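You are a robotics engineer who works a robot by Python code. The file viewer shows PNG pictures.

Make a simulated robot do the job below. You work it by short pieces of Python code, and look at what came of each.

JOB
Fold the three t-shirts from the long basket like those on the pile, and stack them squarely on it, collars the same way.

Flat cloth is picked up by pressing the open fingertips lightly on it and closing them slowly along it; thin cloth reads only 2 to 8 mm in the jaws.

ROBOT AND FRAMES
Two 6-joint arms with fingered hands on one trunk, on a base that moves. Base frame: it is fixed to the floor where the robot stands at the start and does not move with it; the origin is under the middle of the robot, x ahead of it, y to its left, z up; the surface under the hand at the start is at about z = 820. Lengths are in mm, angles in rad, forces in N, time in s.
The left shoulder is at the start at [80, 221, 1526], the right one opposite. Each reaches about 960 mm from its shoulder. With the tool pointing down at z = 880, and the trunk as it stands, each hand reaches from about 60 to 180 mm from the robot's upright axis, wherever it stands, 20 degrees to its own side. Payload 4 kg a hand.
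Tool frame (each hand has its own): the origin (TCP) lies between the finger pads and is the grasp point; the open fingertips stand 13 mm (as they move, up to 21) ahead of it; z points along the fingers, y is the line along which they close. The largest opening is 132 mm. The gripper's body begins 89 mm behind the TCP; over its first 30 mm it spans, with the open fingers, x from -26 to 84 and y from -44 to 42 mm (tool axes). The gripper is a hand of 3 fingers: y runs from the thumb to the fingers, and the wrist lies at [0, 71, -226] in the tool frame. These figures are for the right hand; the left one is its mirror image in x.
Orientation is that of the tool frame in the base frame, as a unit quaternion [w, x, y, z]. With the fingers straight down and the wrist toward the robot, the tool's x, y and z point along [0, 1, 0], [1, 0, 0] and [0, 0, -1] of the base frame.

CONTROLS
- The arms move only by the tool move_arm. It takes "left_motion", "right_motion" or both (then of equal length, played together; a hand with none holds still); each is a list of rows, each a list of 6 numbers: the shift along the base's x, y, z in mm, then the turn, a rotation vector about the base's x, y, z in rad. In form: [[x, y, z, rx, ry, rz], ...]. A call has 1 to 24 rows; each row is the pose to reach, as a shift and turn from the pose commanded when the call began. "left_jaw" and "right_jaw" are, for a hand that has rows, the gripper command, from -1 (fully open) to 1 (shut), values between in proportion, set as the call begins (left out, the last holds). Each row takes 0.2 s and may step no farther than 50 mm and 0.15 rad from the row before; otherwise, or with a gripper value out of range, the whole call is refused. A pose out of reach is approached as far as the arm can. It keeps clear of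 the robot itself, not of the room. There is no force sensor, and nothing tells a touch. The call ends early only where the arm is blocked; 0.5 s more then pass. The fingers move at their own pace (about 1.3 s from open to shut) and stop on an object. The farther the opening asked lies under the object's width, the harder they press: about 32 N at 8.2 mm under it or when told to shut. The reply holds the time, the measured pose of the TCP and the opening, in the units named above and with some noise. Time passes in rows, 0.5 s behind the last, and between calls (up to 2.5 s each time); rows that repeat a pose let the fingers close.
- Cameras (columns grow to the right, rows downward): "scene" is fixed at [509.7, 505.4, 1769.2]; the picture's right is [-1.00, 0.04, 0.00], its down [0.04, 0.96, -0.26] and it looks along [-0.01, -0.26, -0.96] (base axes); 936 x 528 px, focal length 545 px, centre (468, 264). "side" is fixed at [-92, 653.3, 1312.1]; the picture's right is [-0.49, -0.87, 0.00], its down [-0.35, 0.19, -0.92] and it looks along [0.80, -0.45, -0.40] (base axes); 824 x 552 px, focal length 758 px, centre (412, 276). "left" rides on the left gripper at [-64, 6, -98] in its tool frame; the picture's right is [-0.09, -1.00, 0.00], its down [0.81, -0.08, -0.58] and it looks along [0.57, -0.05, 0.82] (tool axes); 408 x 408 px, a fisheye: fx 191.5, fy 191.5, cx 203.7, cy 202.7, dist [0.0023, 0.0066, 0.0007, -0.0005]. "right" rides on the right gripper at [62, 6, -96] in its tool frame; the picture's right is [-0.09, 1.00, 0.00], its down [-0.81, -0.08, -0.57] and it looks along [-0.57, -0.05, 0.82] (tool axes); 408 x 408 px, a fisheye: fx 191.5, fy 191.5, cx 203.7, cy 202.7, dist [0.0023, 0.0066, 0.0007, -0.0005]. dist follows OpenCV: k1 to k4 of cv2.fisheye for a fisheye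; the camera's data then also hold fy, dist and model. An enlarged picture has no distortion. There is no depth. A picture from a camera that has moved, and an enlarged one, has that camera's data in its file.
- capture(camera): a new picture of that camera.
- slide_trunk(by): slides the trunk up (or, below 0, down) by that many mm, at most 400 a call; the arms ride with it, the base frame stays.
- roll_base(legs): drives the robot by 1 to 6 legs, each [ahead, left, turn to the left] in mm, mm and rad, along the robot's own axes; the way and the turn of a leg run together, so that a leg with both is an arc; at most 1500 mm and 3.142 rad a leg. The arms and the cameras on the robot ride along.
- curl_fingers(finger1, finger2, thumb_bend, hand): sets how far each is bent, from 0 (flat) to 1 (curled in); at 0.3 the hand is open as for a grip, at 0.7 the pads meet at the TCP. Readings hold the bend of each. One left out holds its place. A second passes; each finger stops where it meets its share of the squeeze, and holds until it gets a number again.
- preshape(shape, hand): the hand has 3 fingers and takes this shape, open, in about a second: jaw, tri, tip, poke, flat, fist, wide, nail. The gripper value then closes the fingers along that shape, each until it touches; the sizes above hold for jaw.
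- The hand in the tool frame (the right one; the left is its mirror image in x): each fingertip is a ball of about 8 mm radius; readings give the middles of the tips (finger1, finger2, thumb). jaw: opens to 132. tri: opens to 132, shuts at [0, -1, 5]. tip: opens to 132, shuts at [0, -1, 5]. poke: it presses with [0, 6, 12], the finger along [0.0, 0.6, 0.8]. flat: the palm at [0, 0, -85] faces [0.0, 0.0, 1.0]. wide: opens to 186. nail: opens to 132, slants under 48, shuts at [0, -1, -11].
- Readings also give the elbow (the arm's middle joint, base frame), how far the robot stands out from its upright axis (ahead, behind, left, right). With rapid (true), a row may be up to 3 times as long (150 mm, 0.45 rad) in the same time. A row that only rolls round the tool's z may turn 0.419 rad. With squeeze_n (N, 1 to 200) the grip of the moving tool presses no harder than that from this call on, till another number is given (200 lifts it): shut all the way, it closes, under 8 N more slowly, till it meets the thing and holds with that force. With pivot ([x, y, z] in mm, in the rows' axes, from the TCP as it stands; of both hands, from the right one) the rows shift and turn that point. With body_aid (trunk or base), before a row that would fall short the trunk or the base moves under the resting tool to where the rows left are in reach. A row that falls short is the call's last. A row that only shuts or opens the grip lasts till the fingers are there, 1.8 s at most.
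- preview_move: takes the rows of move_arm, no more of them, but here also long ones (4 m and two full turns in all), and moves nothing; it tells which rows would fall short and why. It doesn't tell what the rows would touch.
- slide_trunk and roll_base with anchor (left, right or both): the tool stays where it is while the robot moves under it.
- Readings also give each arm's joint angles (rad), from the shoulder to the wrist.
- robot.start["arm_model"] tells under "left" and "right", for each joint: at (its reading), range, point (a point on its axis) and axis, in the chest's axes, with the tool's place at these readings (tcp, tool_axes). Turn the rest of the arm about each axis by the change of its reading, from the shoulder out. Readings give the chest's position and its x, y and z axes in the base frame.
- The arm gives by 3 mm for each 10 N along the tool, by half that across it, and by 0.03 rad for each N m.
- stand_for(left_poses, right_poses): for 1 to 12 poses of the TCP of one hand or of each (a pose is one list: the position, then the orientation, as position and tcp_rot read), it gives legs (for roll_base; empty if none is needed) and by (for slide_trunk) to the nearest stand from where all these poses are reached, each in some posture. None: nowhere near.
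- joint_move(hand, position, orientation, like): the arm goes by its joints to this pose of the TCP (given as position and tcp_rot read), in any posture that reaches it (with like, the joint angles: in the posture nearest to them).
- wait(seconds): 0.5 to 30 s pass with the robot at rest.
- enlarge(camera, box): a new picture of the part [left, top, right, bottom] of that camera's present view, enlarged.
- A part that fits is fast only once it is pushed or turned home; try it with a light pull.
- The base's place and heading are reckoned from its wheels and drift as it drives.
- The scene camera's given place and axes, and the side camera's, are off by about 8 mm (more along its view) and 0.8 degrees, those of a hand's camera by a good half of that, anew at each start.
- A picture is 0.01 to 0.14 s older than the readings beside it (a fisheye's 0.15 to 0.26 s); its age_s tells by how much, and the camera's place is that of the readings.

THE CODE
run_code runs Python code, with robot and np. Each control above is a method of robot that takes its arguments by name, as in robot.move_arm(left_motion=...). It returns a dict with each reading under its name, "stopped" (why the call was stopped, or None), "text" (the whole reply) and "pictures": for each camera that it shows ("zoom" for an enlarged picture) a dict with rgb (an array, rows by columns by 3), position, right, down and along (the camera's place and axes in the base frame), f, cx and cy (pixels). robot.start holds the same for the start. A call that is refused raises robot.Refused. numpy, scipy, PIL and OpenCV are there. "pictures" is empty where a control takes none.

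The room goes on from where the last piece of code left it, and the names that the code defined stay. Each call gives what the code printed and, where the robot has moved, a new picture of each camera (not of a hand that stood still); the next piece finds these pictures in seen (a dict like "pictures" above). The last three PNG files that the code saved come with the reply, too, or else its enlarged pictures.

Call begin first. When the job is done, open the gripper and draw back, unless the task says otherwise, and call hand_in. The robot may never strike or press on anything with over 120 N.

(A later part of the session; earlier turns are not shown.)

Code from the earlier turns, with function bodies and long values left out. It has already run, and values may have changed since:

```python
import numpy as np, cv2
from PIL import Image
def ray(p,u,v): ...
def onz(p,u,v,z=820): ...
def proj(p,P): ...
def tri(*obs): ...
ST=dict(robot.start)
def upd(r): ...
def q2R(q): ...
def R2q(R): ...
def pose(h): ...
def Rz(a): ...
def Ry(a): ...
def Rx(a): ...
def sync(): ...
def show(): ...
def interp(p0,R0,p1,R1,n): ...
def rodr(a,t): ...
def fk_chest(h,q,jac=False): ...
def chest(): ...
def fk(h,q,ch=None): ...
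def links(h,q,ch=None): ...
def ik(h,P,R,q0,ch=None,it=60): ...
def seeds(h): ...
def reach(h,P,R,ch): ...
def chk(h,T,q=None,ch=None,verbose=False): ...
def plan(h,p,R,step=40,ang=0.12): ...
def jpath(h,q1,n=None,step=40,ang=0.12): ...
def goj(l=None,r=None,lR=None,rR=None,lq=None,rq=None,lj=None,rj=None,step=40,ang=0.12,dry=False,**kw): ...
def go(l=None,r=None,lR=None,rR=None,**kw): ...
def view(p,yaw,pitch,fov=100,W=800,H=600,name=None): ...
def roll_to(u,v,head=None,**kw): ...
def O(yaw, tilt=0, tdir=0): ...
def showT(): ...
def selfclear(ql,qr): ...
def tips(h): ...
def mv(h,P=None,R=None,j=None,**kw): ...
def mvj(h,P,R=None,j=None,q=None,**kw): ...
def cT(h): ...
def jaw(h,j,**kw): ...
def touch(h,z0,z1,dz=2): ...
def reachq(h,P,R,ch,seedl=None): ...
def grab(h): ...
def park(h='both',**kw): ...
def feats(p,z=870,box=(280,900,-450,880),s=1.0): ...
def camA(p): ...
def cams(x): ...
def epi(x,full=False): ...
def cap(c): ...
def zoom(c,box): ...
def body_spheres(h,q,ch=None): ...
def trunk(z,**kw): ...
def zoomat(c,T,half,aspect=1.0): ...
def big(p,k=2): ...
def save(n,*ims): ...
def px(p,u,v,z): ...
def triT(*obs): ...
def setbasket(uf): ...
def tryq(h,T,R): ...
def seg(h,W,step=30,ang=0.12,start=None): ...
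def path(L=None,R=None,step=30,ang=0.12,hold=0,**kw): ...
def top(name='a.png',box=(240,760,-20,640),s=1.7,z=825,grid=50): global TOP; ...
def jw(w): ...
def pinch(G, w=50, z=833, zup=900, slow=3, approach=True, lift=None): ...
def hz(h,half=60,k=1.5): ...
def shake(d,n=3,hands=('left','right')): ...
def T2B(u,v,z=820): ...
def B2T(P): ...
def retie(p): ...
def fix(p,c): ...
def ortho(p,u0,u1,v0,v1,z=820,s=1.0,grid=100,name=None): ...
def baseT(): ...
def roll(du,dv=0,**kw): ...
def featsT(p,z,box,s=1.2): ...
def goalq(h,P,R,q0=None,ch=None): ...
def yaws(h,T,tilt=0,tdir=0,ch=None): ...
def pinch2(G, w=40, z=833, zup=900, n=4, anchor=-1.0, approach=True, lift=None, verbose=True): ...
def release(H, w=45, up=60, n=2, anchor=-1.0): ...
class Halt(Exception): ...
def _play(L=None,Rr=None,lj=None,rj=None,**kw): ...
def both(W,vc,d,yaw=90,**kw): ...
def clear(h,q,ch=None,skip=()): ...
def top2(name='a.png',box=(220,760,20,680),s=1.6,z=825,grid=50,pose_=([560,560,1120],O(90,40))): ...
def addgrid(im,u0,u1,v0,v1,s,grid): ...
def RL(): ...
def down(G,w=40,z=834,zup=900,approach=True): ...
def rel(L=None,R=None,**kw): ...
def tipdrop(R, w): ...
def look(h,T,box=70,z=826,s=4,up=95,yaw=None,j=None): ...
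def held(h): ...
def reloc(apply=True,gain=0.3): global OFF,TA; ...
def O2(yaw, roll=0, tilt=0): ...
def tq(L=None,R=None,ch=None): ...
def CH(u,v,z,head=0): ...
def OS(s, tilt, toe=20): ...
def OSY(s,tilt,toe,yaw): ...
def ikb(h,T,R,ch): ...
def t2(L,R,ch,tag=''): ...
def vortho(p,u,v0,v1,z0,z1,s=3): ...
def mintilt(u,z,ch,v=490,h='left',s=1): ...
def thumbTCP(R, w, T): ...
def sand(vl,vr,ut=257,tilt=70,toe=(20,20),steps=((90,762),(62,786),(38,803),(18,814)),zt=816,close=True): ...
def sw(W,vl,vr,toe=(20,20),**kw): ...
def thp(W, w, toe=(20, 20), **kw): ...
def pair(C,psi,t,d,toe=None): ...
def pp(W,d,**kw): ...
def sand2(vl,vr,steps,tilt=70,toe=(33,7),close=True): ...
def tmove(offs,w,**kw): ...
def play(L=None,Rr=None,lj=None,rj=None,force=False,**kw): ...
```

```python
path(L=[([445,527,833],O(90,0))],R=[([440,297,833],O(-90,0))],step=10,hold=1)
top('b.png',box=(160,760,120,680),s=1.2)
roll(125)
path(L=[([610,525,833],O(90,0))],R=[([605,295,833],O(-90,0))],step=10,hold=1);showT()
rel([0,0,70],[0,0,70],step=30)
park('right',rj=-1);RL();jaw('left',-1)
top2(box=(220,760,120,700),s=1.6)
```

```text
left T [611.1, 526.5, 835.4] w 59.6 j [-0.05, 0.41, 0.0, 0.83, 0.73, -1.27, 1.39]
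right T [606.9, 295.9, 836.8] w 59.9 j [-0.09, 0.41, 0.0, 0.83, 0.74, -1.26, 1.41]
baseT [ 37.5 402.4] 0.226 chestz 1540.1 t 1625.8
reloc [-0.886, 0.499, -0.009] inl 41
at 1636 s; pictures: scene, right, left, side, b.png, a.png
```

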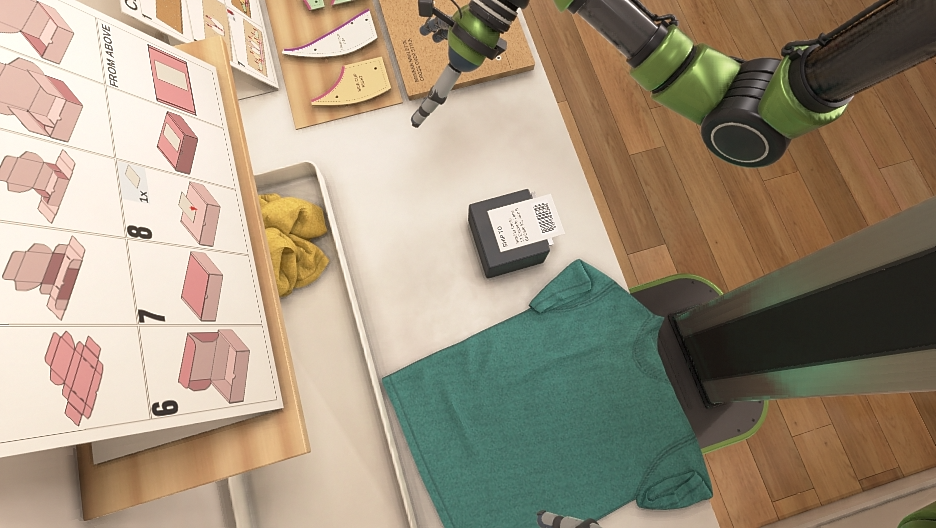

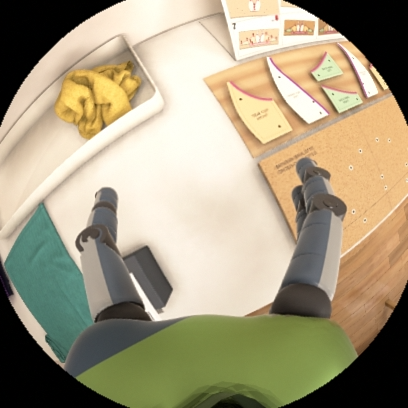

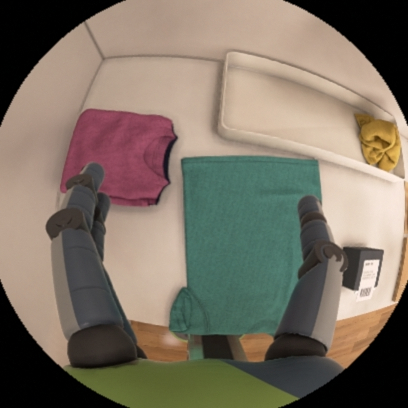

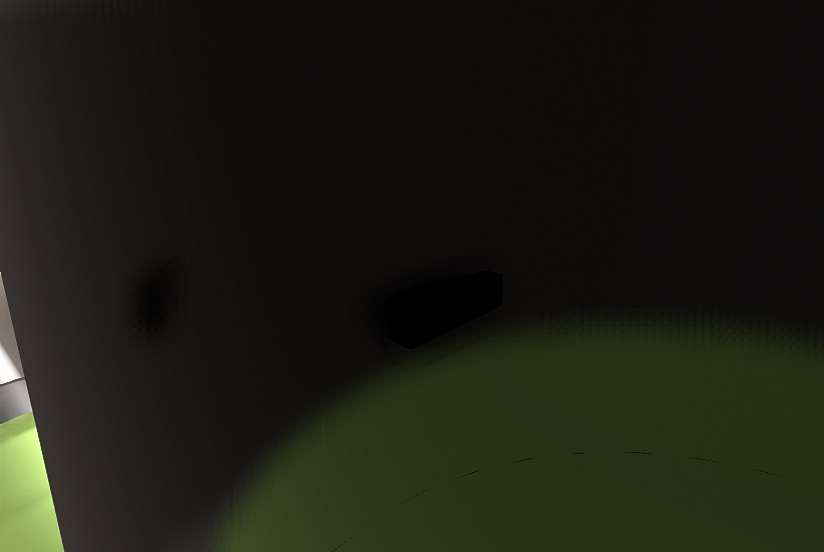

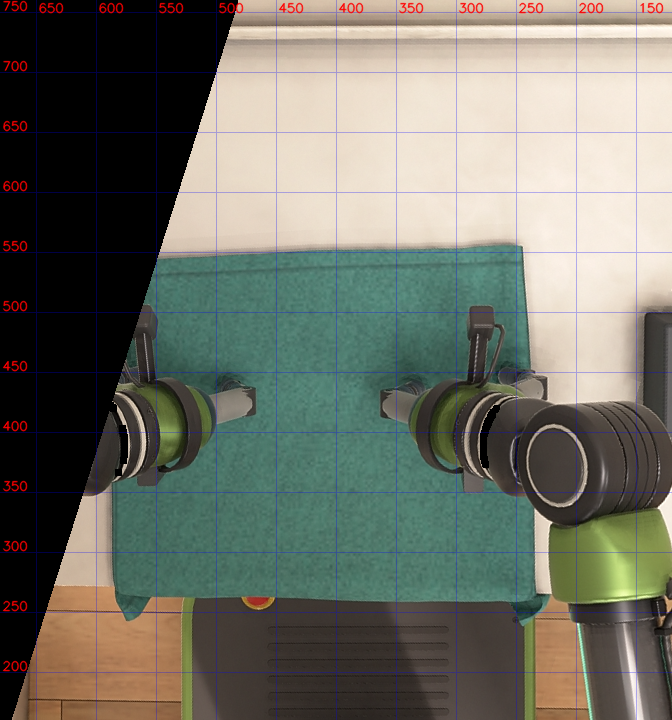

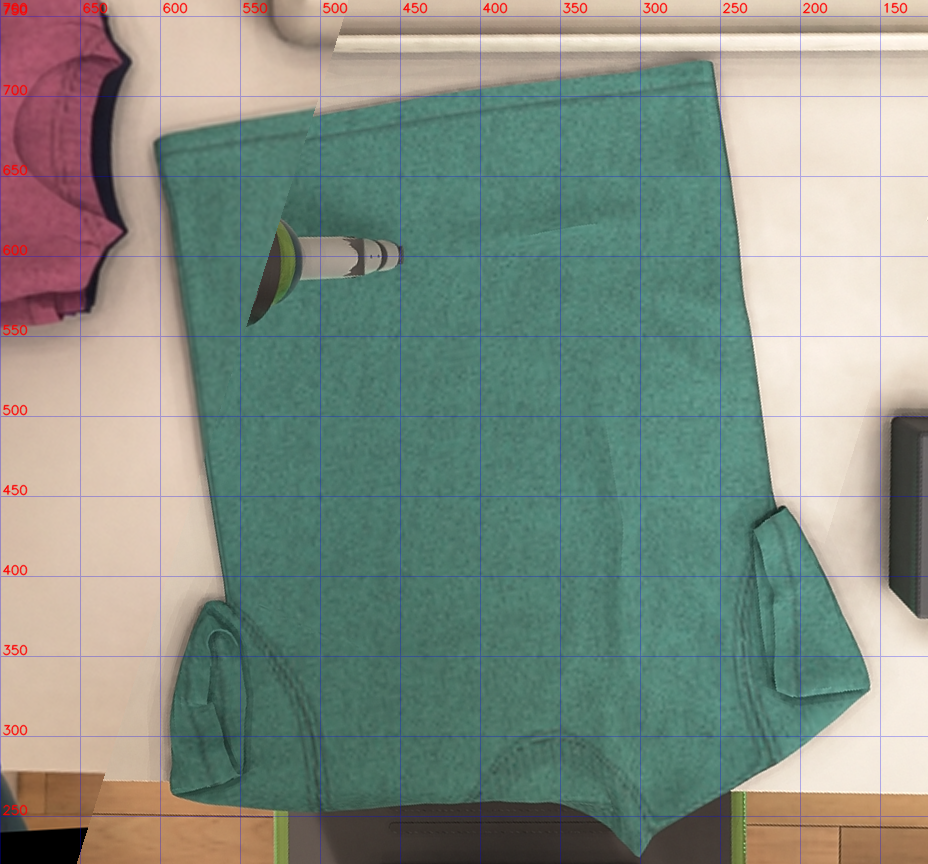

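```python
def rigid(src_mid,ang,dst_mid):
    c,s=np.cos(np.radians(ang)),np.sin(np.radians(ang));M=np.array([[c,-s],[s,c]])
    return lambda p: M@(np.array(p,float)-src_mid)+dst_mid
def slide(PL,PR,f,ang,w=60,z=833):
    down({'left':(*PL,O(90,0)),'right':(*PR,O(-90,0))},w=w,z=z,zup=890)
    path(L=[([*f(PL),z],O(90+ang,0))],R=[([*f(PR),z],O(-90+ang,0))],step=7,ang=0.03,hold=1)
    rel([0,0,60],[0,0,60],step=25)
mv('right',[500,230,1000],O(-90,15),step=45)
slide((490,510),(520,290),rigid((699,428.5),-8,(722,412)),-8)
park('right',rj=-1);mv('left',[560,660,1120],O(90,40),j=-1,step=45)
top2(box=(220,760,120,700),s=1.6,pose_=([560,660,1120],O(90,40)))
```

```text
left down [490.9 509.1 836.1] tipz [823.2 823.9 824.1]
right down [520.6 291.8 834.9] tipz [822.6 821.4 822.8]
at 1652 s; pictures: scene, right, left, side, a.png
```

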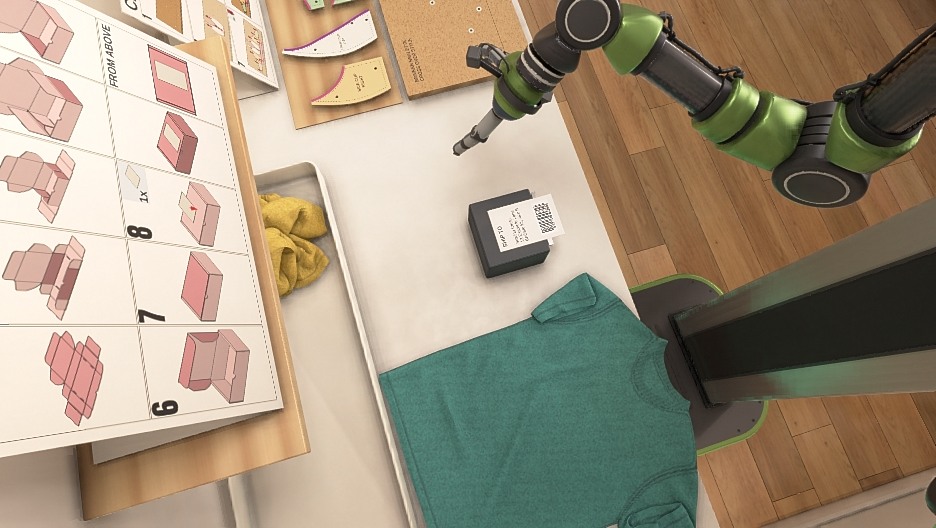

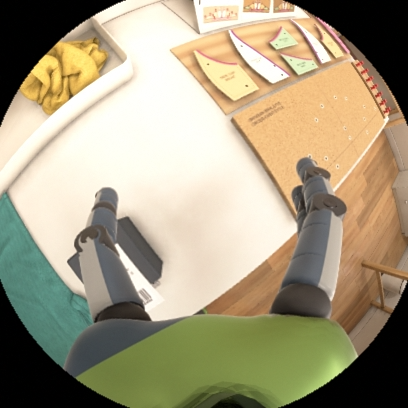

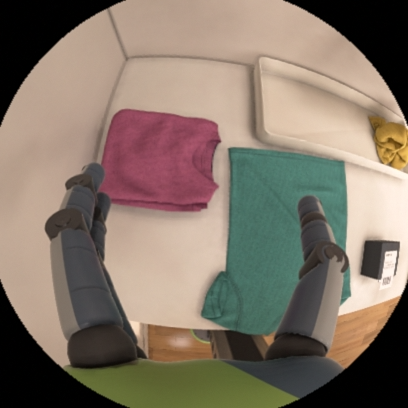

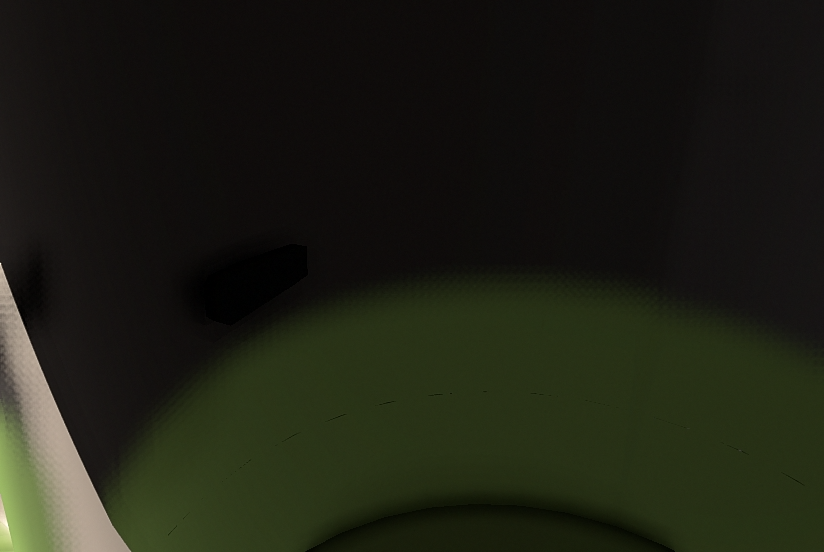

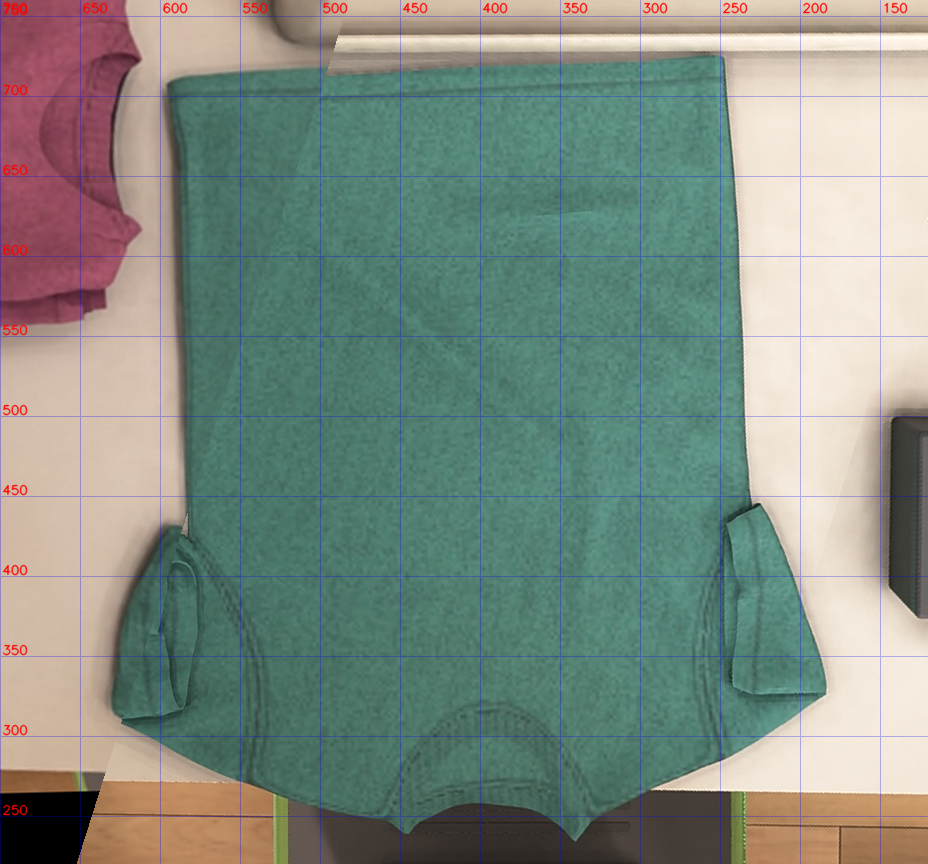

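```python
SH=dict(H=np.array([718.5,421.5]),th=3.2)
def S(l,x,z):
    t=np.radians(SH['th']);p=SH['H']+l*np.array([-np.cos(t),-np.sin(t)])+x*np.array([-np.sin(t),np.cos(t)]);return [p[0],p[1],z]
trunk(1490);showT()
pinch2({'right':(*S(26,-151,0)[:2],O2(-87,0,5))},w=32,z=833.5,zup=900,anchor=-1,lift=12);print(held('right'))
save('a.png',big(cap('right'),2))
mvj('left',[350,500,930],O2(100,0,0),j=jw(36))
path(L=[([337,400,890],O2(100)),(S(385,-172,860),O2(100))],step=30,hold=1);showT()
save('b.png',big(cap('left'),2))
```

```text
left T [559.7, 660.7, 1071.0] w 130.7 j [0.36, -0.1, 0.0, 2.17, 0.89, -1.64, 1.22]
right T [464.9, -77.1, 995.0] w 131.3 j [0.75, -0.16, 0.0, 2.07, 0.6, -1.51, 1.2]
baseT [ 36.5 400.4] 0.226 chestz 1490.7 t 1653.0
clearance (14, 'wrist', 'shelf', 'right', 10) self (285, 'elbow', 'elbow', 0) margin 0.51
clearance (14, 'knuckle', 'bk_f', 'right', 1) self (346, 'elbow', 'elbow', 0) margin 0.56
clearance (12, 'knuckle', 'bk_f', 'right', 0) self (359, 'palm', 'elbow', 2) margin 0.33
right down [701.9 268.1 836.2] tipz [824.5 821.9 824.1]
clearance (12, 'knuckle', 'bk_f', 'right', 0) self (357, 'palm', 'elbow', 0) margin 0.28
clearance (12, 'fing', 'bk_f', 'right', 0) self (355, 'palm', 'elbow', 0) margin 0.36
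clearance (12, 'fing', 'bk_f', 'right', 0) self (354, 'palm', 'elbow', 0) margin 0.28
clearance (12, 'fing', 'bk_f', 'right', 0) self (351, 'palm', 'elbow', 0) margin 0.36
clearance (13, 'knuckle', 'bk_f', 'right', 0) self (352, 'palm', 'elbow', 0) margin 0.45
right w 8.2 [[11.8, 5.6, 2.3], [-12.2, 6.8, 3.0], [-0.3, -5.2, -0.1]] at [700. 285. 846.]
12.0
left T [344.3, 226.3, 859.3] w 35.5 j [-0.98, 0.03, 0.0, 1.56, 0.32, -0.96, 2.64]
right T [699.1, 285.1, 845.9] w 8.3 j [-0.06, 0.64, 0.0, 0.62, 0.74, -1.26, 1.31]
baseT [ 36.6 400.5] 0.226 chestz 1492.2 t 1668.9
at 1669 s; pictures: scene, right, left, side, a.png, b.png
```

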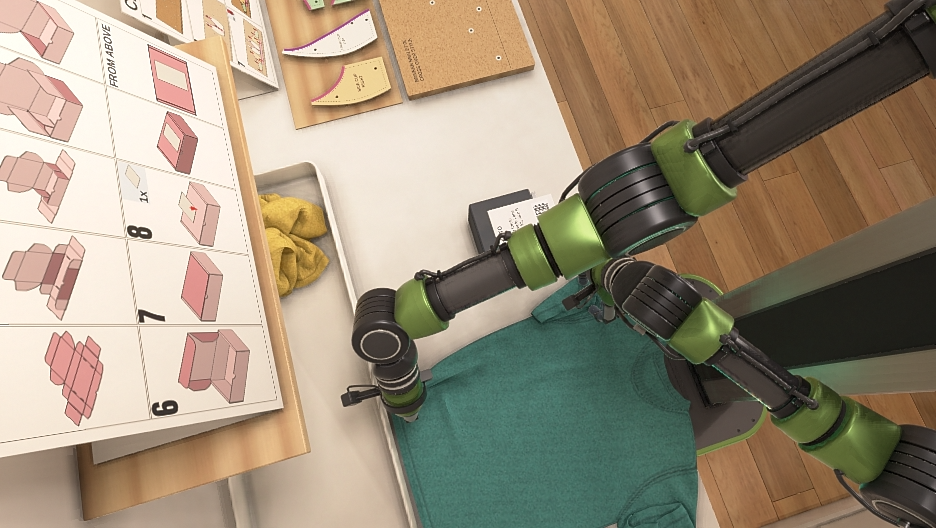

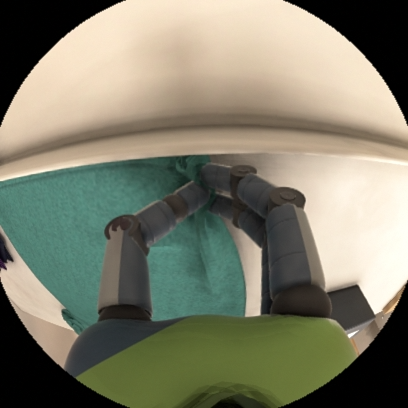

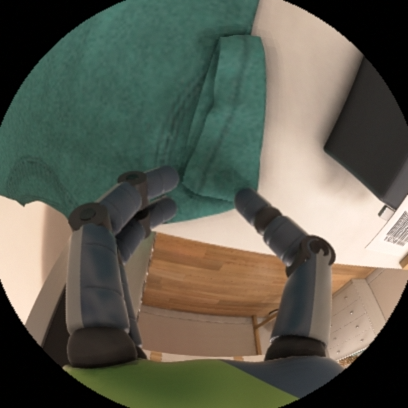

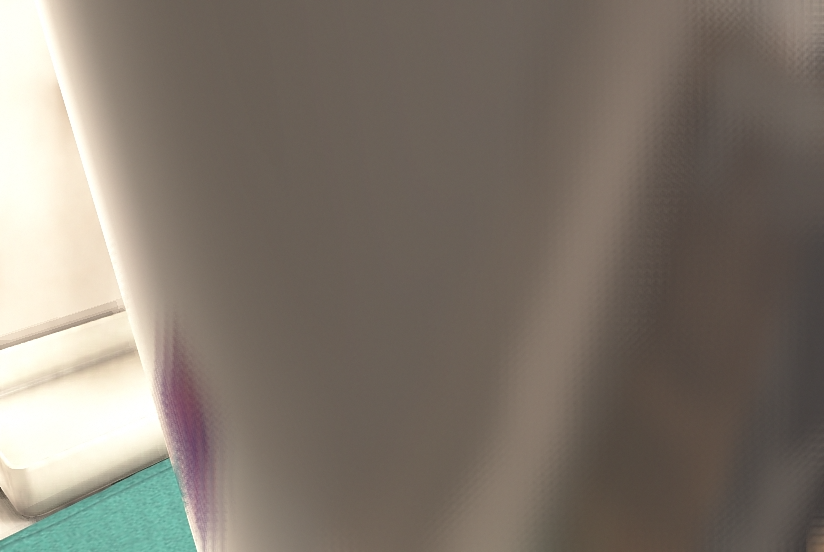

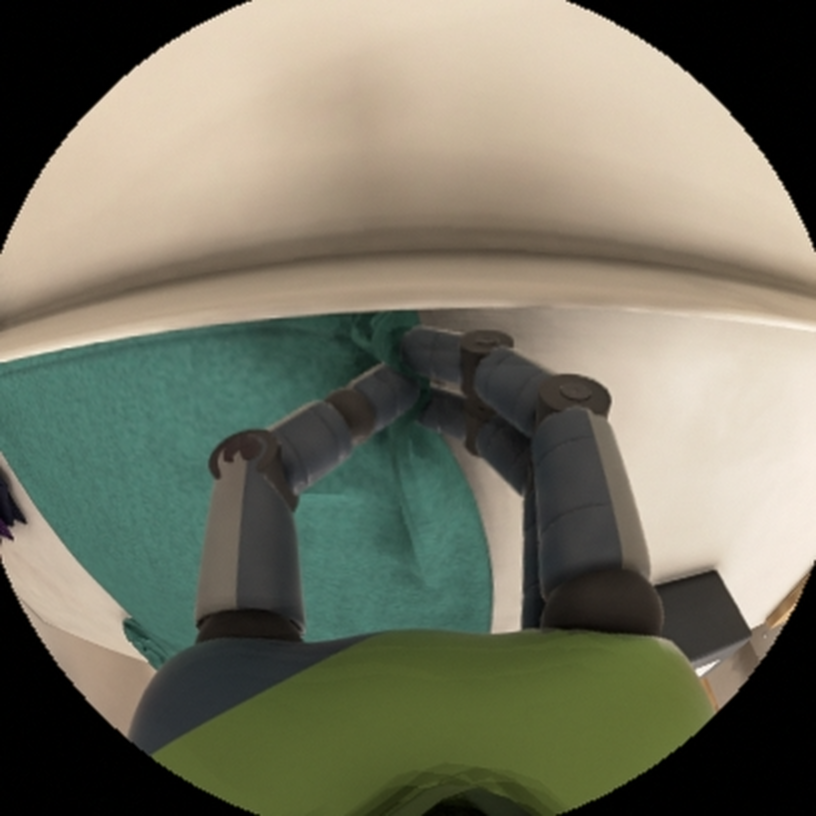

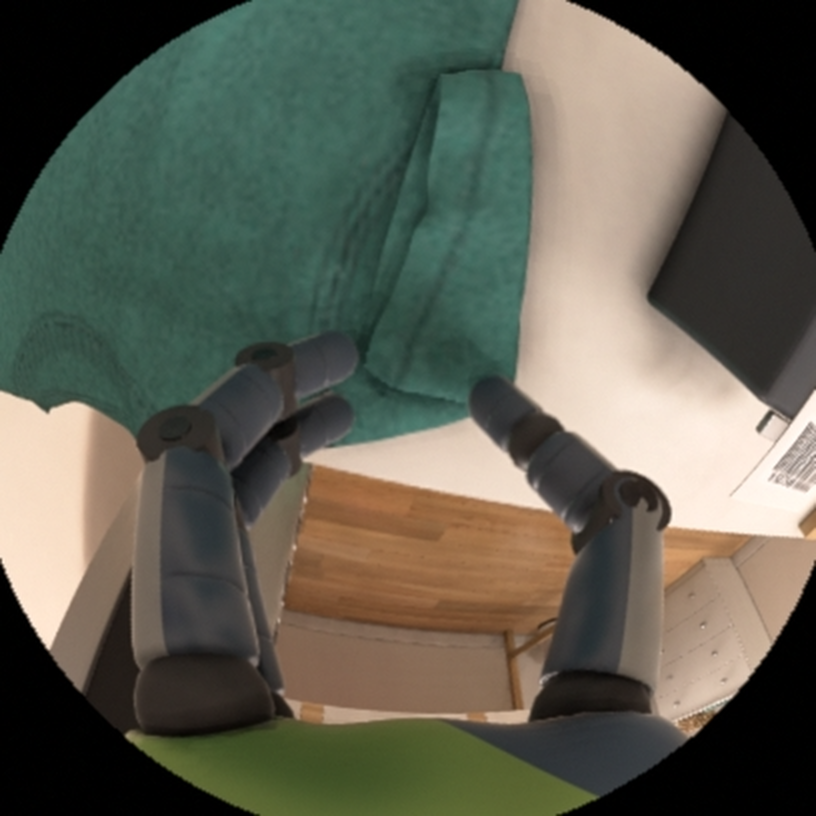

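```python
import inspect
showT()
Image.fromarray(cap('scene')['rgb']).save('a.png');Image.fromarray(cap('side')['rgb']).save('b.png');Image.fromarray(cap('left')['rgb']).resize((816,816)).save('c.png')
```

```text
left T [344.3, 226.3, 859.3] w 35.5 j [-0.98, 0.03, 0.0, 1.56, 0.32, -0.96, 2.64]
right T [699.1, 285.1, 845.9] w 8.3 j [-0.06, 0.64, 0.0, 0.62, 0.74, -1.26, 1.31]
baseT [ 36.6 400.5] 0.226 chestz 1492.2 t 1668.9
at 1669 s; pictures: a.png, b.png, c.png
```

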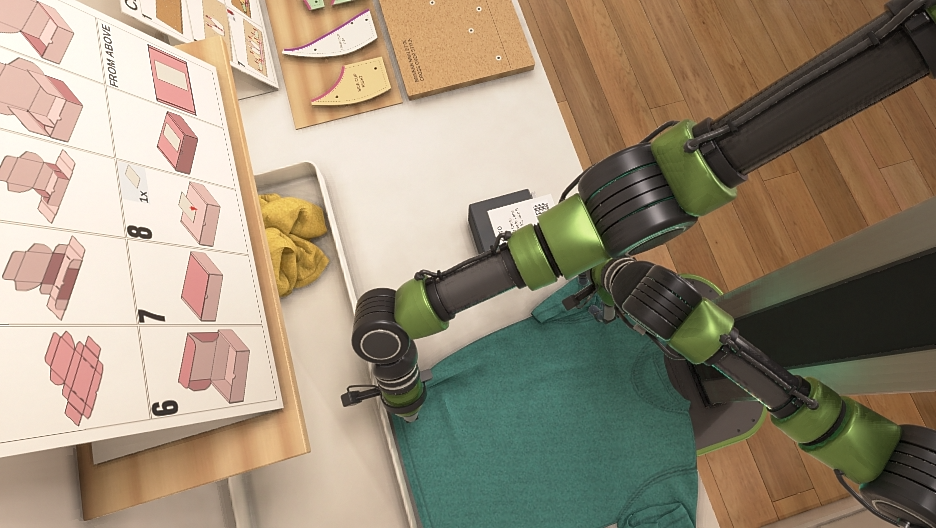

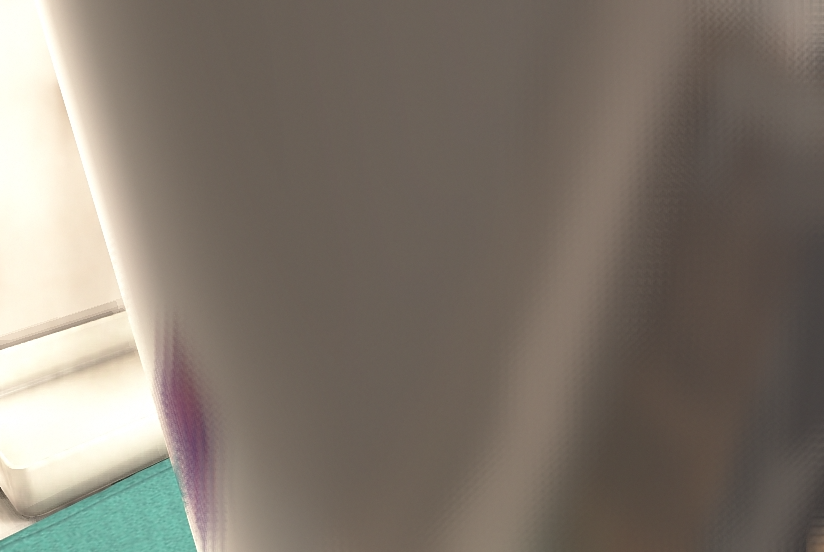

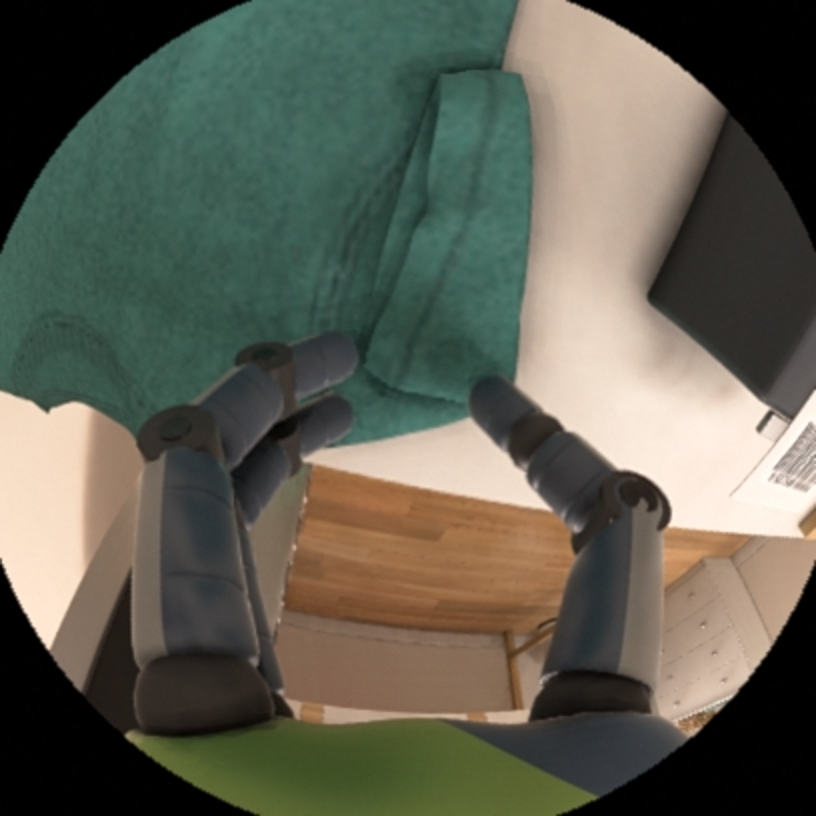

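```python
pinch2({'left':(*S(385,-172,0)[:2],O2(100))},w=36,z=834.5,anchor=+1,approach=False,lift=14)
print(held('left'),held('right'))
Image.fromarray(cap('left')['rgb']).resize((816,816)).save('c.png')
```

```text
left down [343.8 228.1 838. ] tipz [823.9 824.8 826.5]
left w 8.7 [[-12.5, 7.0, 2.8], [11.7, 5.0, 2.0], [-0.1, -5.5, 0.1]] at [341. 246. 848.]
12.5 12.0
at 1676 s; pictures: scene, left, side, c.png
```

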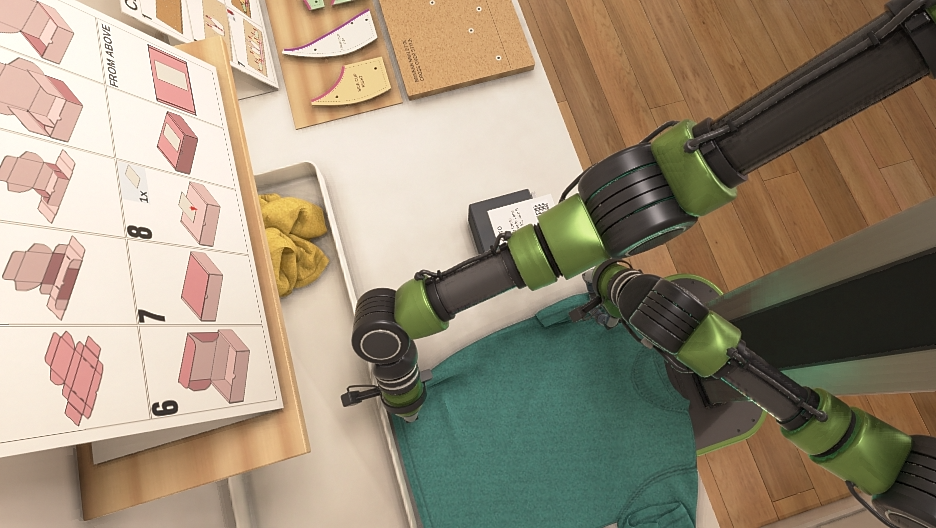

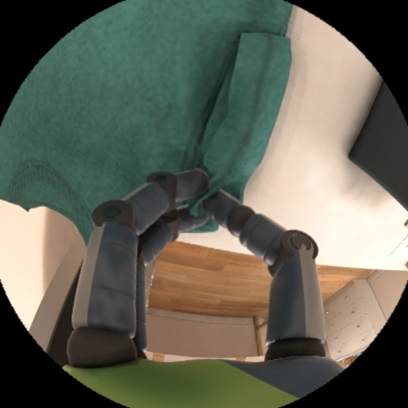

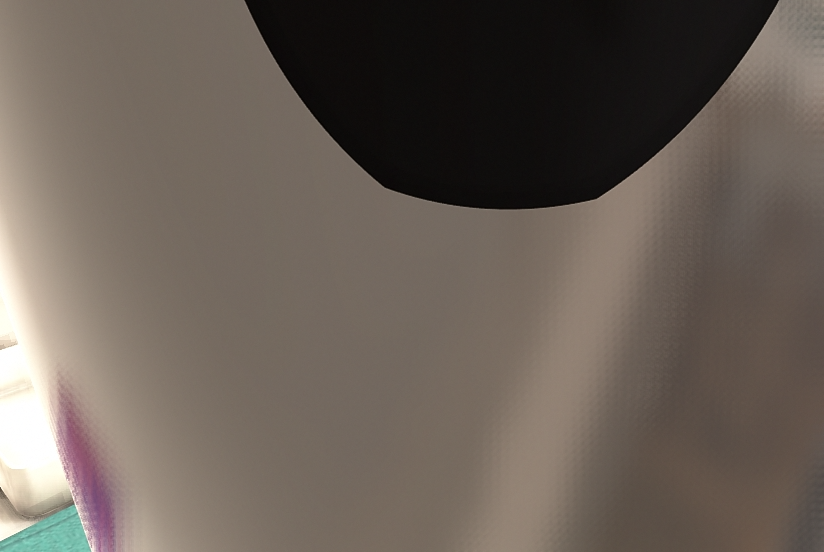

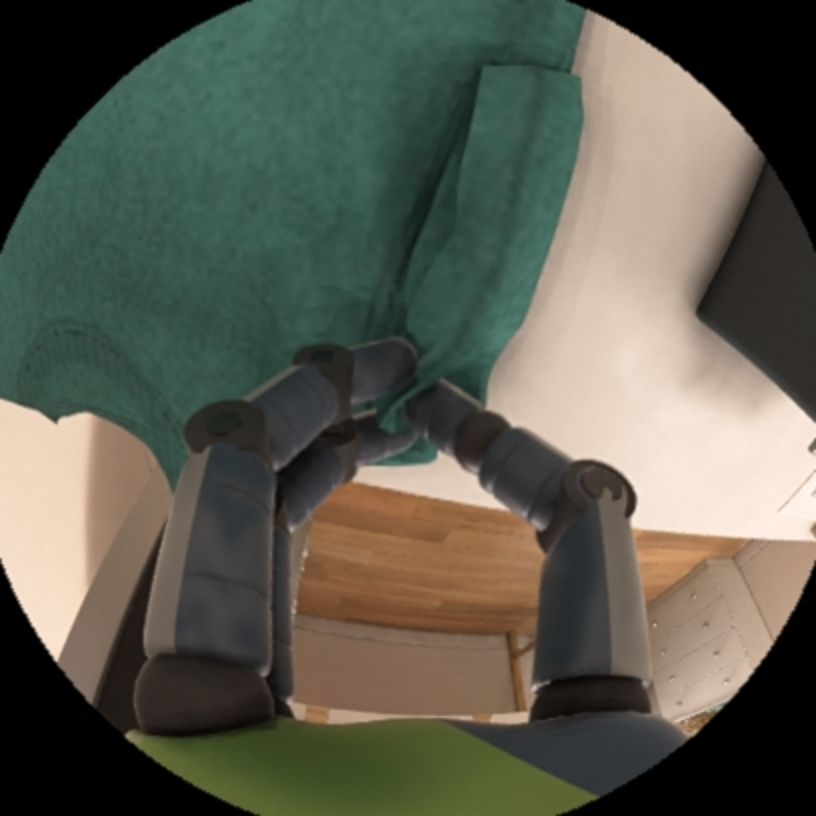

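```python
path(L=[(S(385,-137,872),O2(100)),(S(385,-97,890),O2(100,-8))],R=[(S(26,-115,860),O2(-87,-10,10)),(S(26,-92,872),O2(-87,-25,18))],step=12,ang=0.07,hold=2)
print(held('left'),held('right'));showT()
Image.fromarray(cap('left')['rgb']).resize((816,816)).save('c.png')
Image.fromarray(zoom('scene',[370,280,740,528])['rgb']).save('a.png')
```

```text
clearance (17, 'knuckle', 'bk_f', 'right', 0) self (2, 'wrist', 'elbow', 2) margin 0.42
12.5 12.0
left T [339.3, 302.9, 890.3] w 8.9 j [-0.81, -0.21, 0.0, 1.86, 0.53, -0.98, 2.42]
right T [695.6, 328.6, 873.1] w 8.1 j [-0.34, 0.48, 0.0, 0.97, 0.18, -1.1, 1.77]
baseT [ 36.5 400.4] 0.226 chestz 1492.1 t 1678.2
at 1678 s; pictures: scene, right, left, side, c.png, a.png
```

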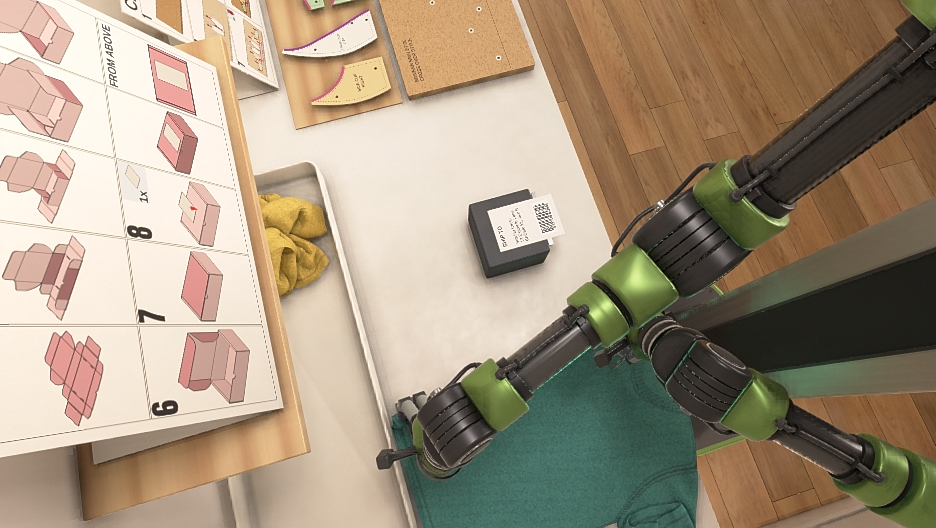

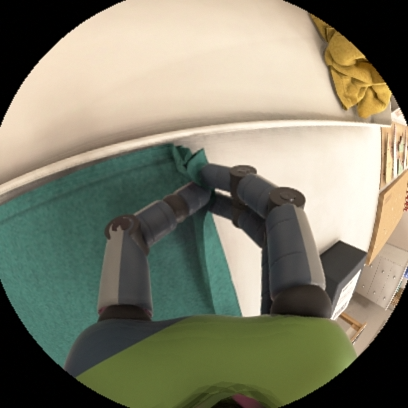

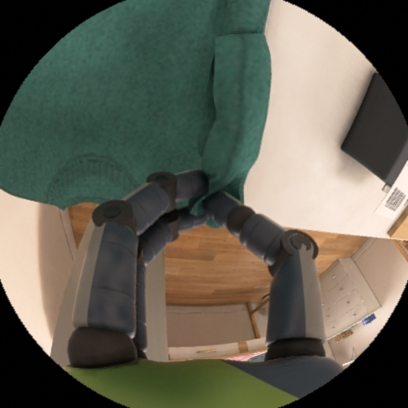

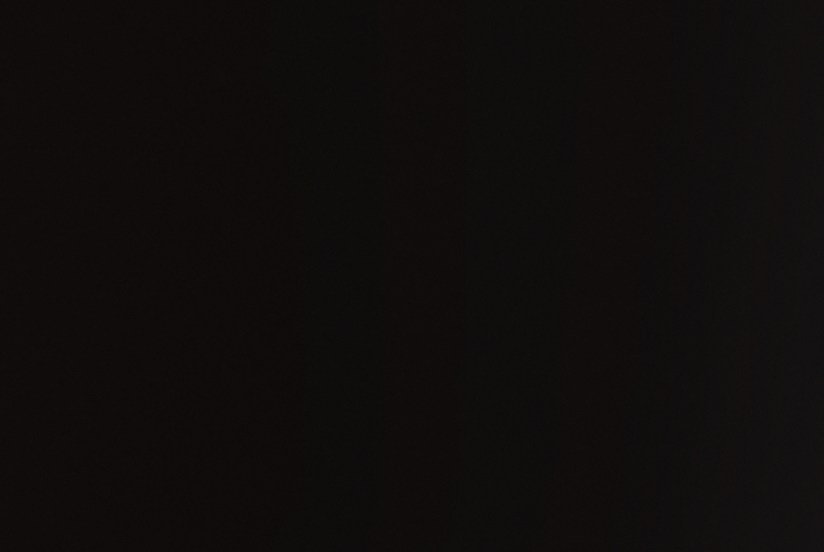

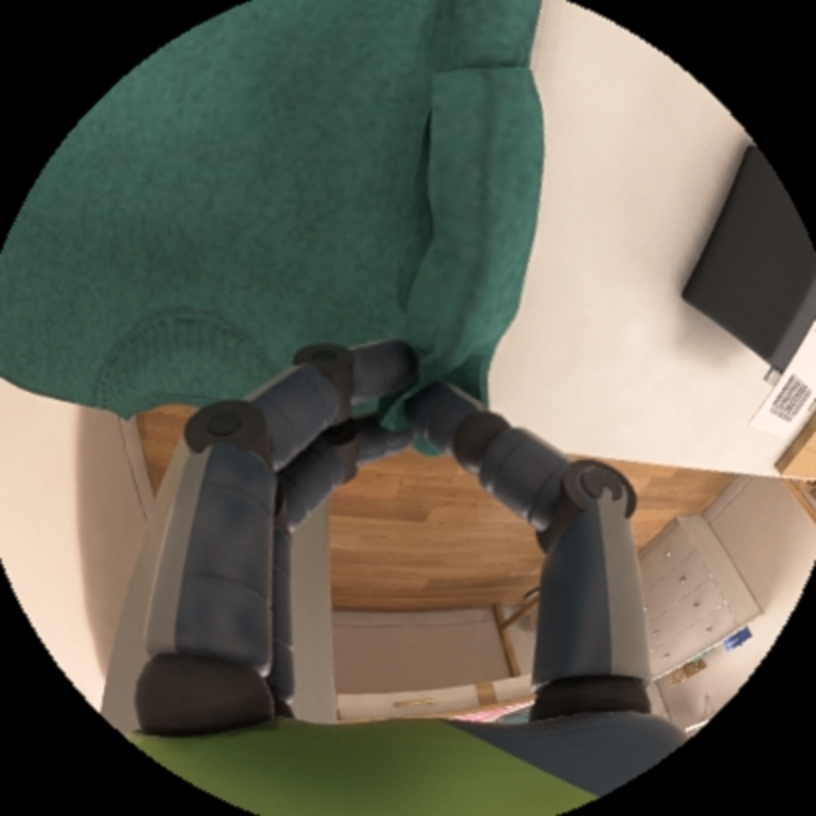

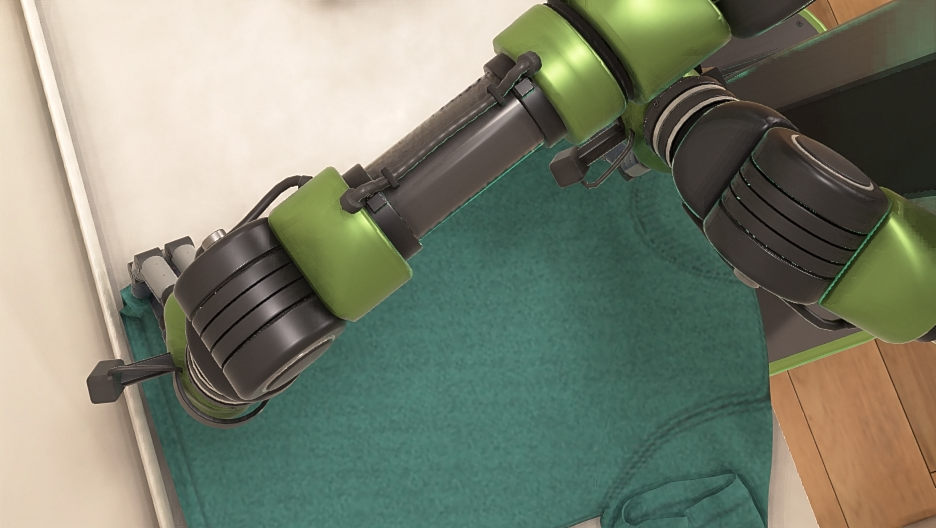

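```python
path(L=[(S(385,-60,877),O2(100,-18)),(S(385,-44,852),O2(100,-25))],R=[(S(26,-69,866),O2(-87,-38,24)),(S(26,-65,855),O2(-87,-45,26))],step=12,ang=0.07,hold=2)
print(held('left'),held('right'));showT()
Image.fromarray(cap('left')['rgb']).resize((816,816)).save('c.png')
Image.fromarray(zoom('scene',[370,280,740,528])['rgb']).save('a.png')
```

```text
Traceback (most recent call last):
  File "code190", line 1, in <module>
    path(L=[(S(385,-60,877),O2(100,-18)),(S(385,-44,852),O2(100,-25))],R=[(S(26,-69,866),O2(-87,-38,24)),(S(26,-65,855),O2(-87,-45,26))],step=12,ang=0.07,hold=2)
    ~~~~^^^^^^^^^^^^^^^^^^^^^^^^^^^^^^^^^^^^^^^^^^^^^^^^^^^^^^^^^^^^^^^^^^^^^^^^^^^^^^^^^^^^^^^^^^^^^^^^^^^^^^^^^^^^^^^^^^^^^^^^^^^^^^^^^^^^^^^^^^^^^^^^^^^^^^^^^
  File "code34", line 15, in path
    return play(T.get('left'),T.get('right'),**kw)
  File "code137", line 13, in play
    return _play0(L,Rr,lj,rj,force=force,**kw)
  File "code16", line 27, in play
    if e>0.02 and not force: raise Exception(f'{h} row {i}/{n} infeasible e={e:.3f} q={np.round(q,2)}')
                             ^^^^^^^^^^^^^^^^^^^^^^^^^^^^^^^^^^^^^^^^^^^^^^^^^^^^^^^^^^^^^^^^^^^^^^^^^^
Exception: right row 6/9 infeasible e=0.021 q=[-0.52  0.76  0.    0.3  -0.4  -0.78  2.31]
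at 1678 s; pictures: none, as the robot has not moved
```

```python
for b in [(36,400,1492),(36,400,1460),(70,400,1492),(70,430,1492),(100,430,1492),(36,450,1470),(70,450,1480),(70,480,1470)]:
    print(b);tq((S(385,-44,852),O2(100,-25)),(S(26,-65,855),O2(-87,-45,26)),CH(*b))
print(ST['chest position'],B2T(np.array(ST['chest position'])))
```

```text
(36, 400, 1492)
  left [np.float64(336.55645200963653), np.float64(356.0773269536248), 852] e0.000 m0.80 [-0.46, -0.35, 0.0, 1.73, 1.16, -0.97, 1.73] (62, 'fing', 'table')  right [np.float64(696.1689379558242), np.float64(355.14999119834897), 855] e0.028 m0.25 [-0.52, 0.77, 0.0, 0.28, -0.4, -0.77, 2.32] (23, 'knuckle', 'bk_f') self (102, 'flange', 'fore')
(36, 400, 1460)
  left [np.float64(336.55645200963653), np.float64(356.0773269536248), 852] e0.000 m0.72 [-0.46, -0.37, 0.0, 1.84, 1.11, -1.0, 1.83] (62, 'fing', 'table')  right [np.float64(696.1689379558242), np.float64(355.14999119834897), 855] e0.000 m0.55 [-0.52, 0.66, 0.0, 0.59, -0.35, -0.95, 2.24] (18, 'knuckle', 'bk_f') self (67, 'flange', 'fore')
(70, 400, 1492)
  left [np.float64(336.55645200963653), np.float64(356.0773269536248), 852] e0.000 m0.73 [-0.53, -0.42, 0.0, 1.78, 1.17, -0.89, 1.74] (62, 'fing', 'table')  right [np.float64(696.1689379558242), np.float64(355.14999119834897), 855] e0.000 m0.60 [-0.56, 0.58, 0.0, 0.64, -0.37, -0.93, 2.29] (18, 'knuckle', 'bk_f') self (77, 'flange', 'fore')
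(70, 430, 1492)
  left [np.float64(336.55645200963653), np.float64(356.0773269536248), 852] e0.001 m0.77 [-0.65, -0.38, 0.0, 1.76, 1.14, -0.79, 1.82] (62, 'fing', 'table')  right [np.float64(696.1689379558242), np.float64(355.14999119834897), 855] e0.000 m0.74 [-0.51, 0.5, 0.0, 0.77, -0.34, -0.97, 2.21] (18, 'knuckle', 'bk_f') self (61, 'flange', 'fore')
(100, 430, 1492)
  left [np.float64(336.55645200963653), np.float64(356.0773269536248), 852] e0.001 m0.71 [-0.74, -0.44, 0.0, 1.79, 1.14, -0.7, 1.85] (62, 'fing', 'table')  right [np.float64(696.1689379558242), np.float64(355.14999119834897), 855] e0.000 m0.79 [-0.54, 0.39, 0.0, 0.94, -0.33, -1.04, 2.22] (18, 'knuckle', 'bk_f') self (55, 'flange', 'fore')
(36, 450, 1470)
  left [np.float64(336.55645200963653), np.float64(356.0773269536248), 852] e0.000 m0.81 [-0.63, -0.3, 0.0, 1.76, 1.07, -0.85, 1.92] (62, 'fing', 'table')  right [np.float64(696.1689379558242), np.float64(355.14999119834897), 855] e0.000 m0.71 [-0.45, 0.55, 0.0, 0.74, -0.31, -0.98, 2.13] (18, 'knuckle', 'bk_f') self (46, 'flange', 'fore')
(70, 450, 1480)
  left [np.float64(336.55645200963653), np.float64(356.0773269536248), 852] e0.000 m0.79 [-0.72, -0.36, 0.0, 1.78, 1.09, -0.75, 1.92] (62, 'fing', 'table')  right [np.float64(696.1689379558242), np.float64(355.14999119834897), 855] e0.000 m0.86 [-0.47, 0.44, 0.0, 0.9, -0.31, -1.03, 2.14] (18, 'knuckle', 'bk_f') self (43, 'flange', 'fore')
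(70, 480, 1470)
  left [np.float64(336.55645200963653), np.float64(356.0773269536248), 852] e0.000 m0.79 [-0.8, -0.31, 0.0, 1.77, 1.01, -0.7, 2.04] (62, 'fing', 'table')  right [np.float64(696.1689379558242), np.float64(355.14999119834897), 855] e0.000 m0.93 [-0.42, 0.38, 0.0, 1.03, -0.28, -1.08, 2.07] (18, 'knuckle', 'bk_f') self (24, 'flange', 'fore')
[-64.4, 387.7, 1492.1] [  37.25  402.23 1492.1 ]
at 1678 s; pictures: none, as the robot has not moved
```

```python
path(L=[(S(385,-72,884),O2(100,-16))],R=[(S(26,-78,870),O2(-87,-32,22))],step=12,ang=0.07)
roll(25,anchor='both');showT()
path(L=[(S(385,-58,875),O2(100,-20)),(S(385,-44,852),O2(100,-25))],R=[(S(26,-69,866),O2(-87,-38,24)),(S(26,-65,855),O2(-87,-45,26))],step=12,ang=0.07,hold=2)
print(held('left'),held('right'));showT()
Image.fromarray(cap('left')['rgb']).resize((816,816)).save('c.png')
Image.fromarray(zoom('scene',[370,280,740,528])['rgb']).save('a.png')
```

```text
left T [338.5, 330.3, 884.7] w 8.9 j [-0.73, -0.36, 0.0, 1.91, 0.77, -0.87, 2.2]
right T [696.4, 342.8, 870.4] w 8.1 j [-0.44, 0.42, 0.0, 1.03, -0.02, -1.07, 1.94]
baseT [ 59.8 403.1] 0.221 chestz 1491.5 t 1681.1
12.5 12.0
left T [335.7, 354.8, 851.9] w 8.8 j [-0.55, -0.41, 0.0, 1.78, 1.16, -0.88, 1.76]
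right T [697.4, 354.9, 854.3] w 8.1 j [-0.55, 0.58, 0.0, 0.65, -0.36, -0.92, 2.26]
baseT [ 59.8 403.1] 0.221 chestz 1492.0 t 1683.4
at 1683 s; pictures: scene, right, left, side, c.png, a.png
```

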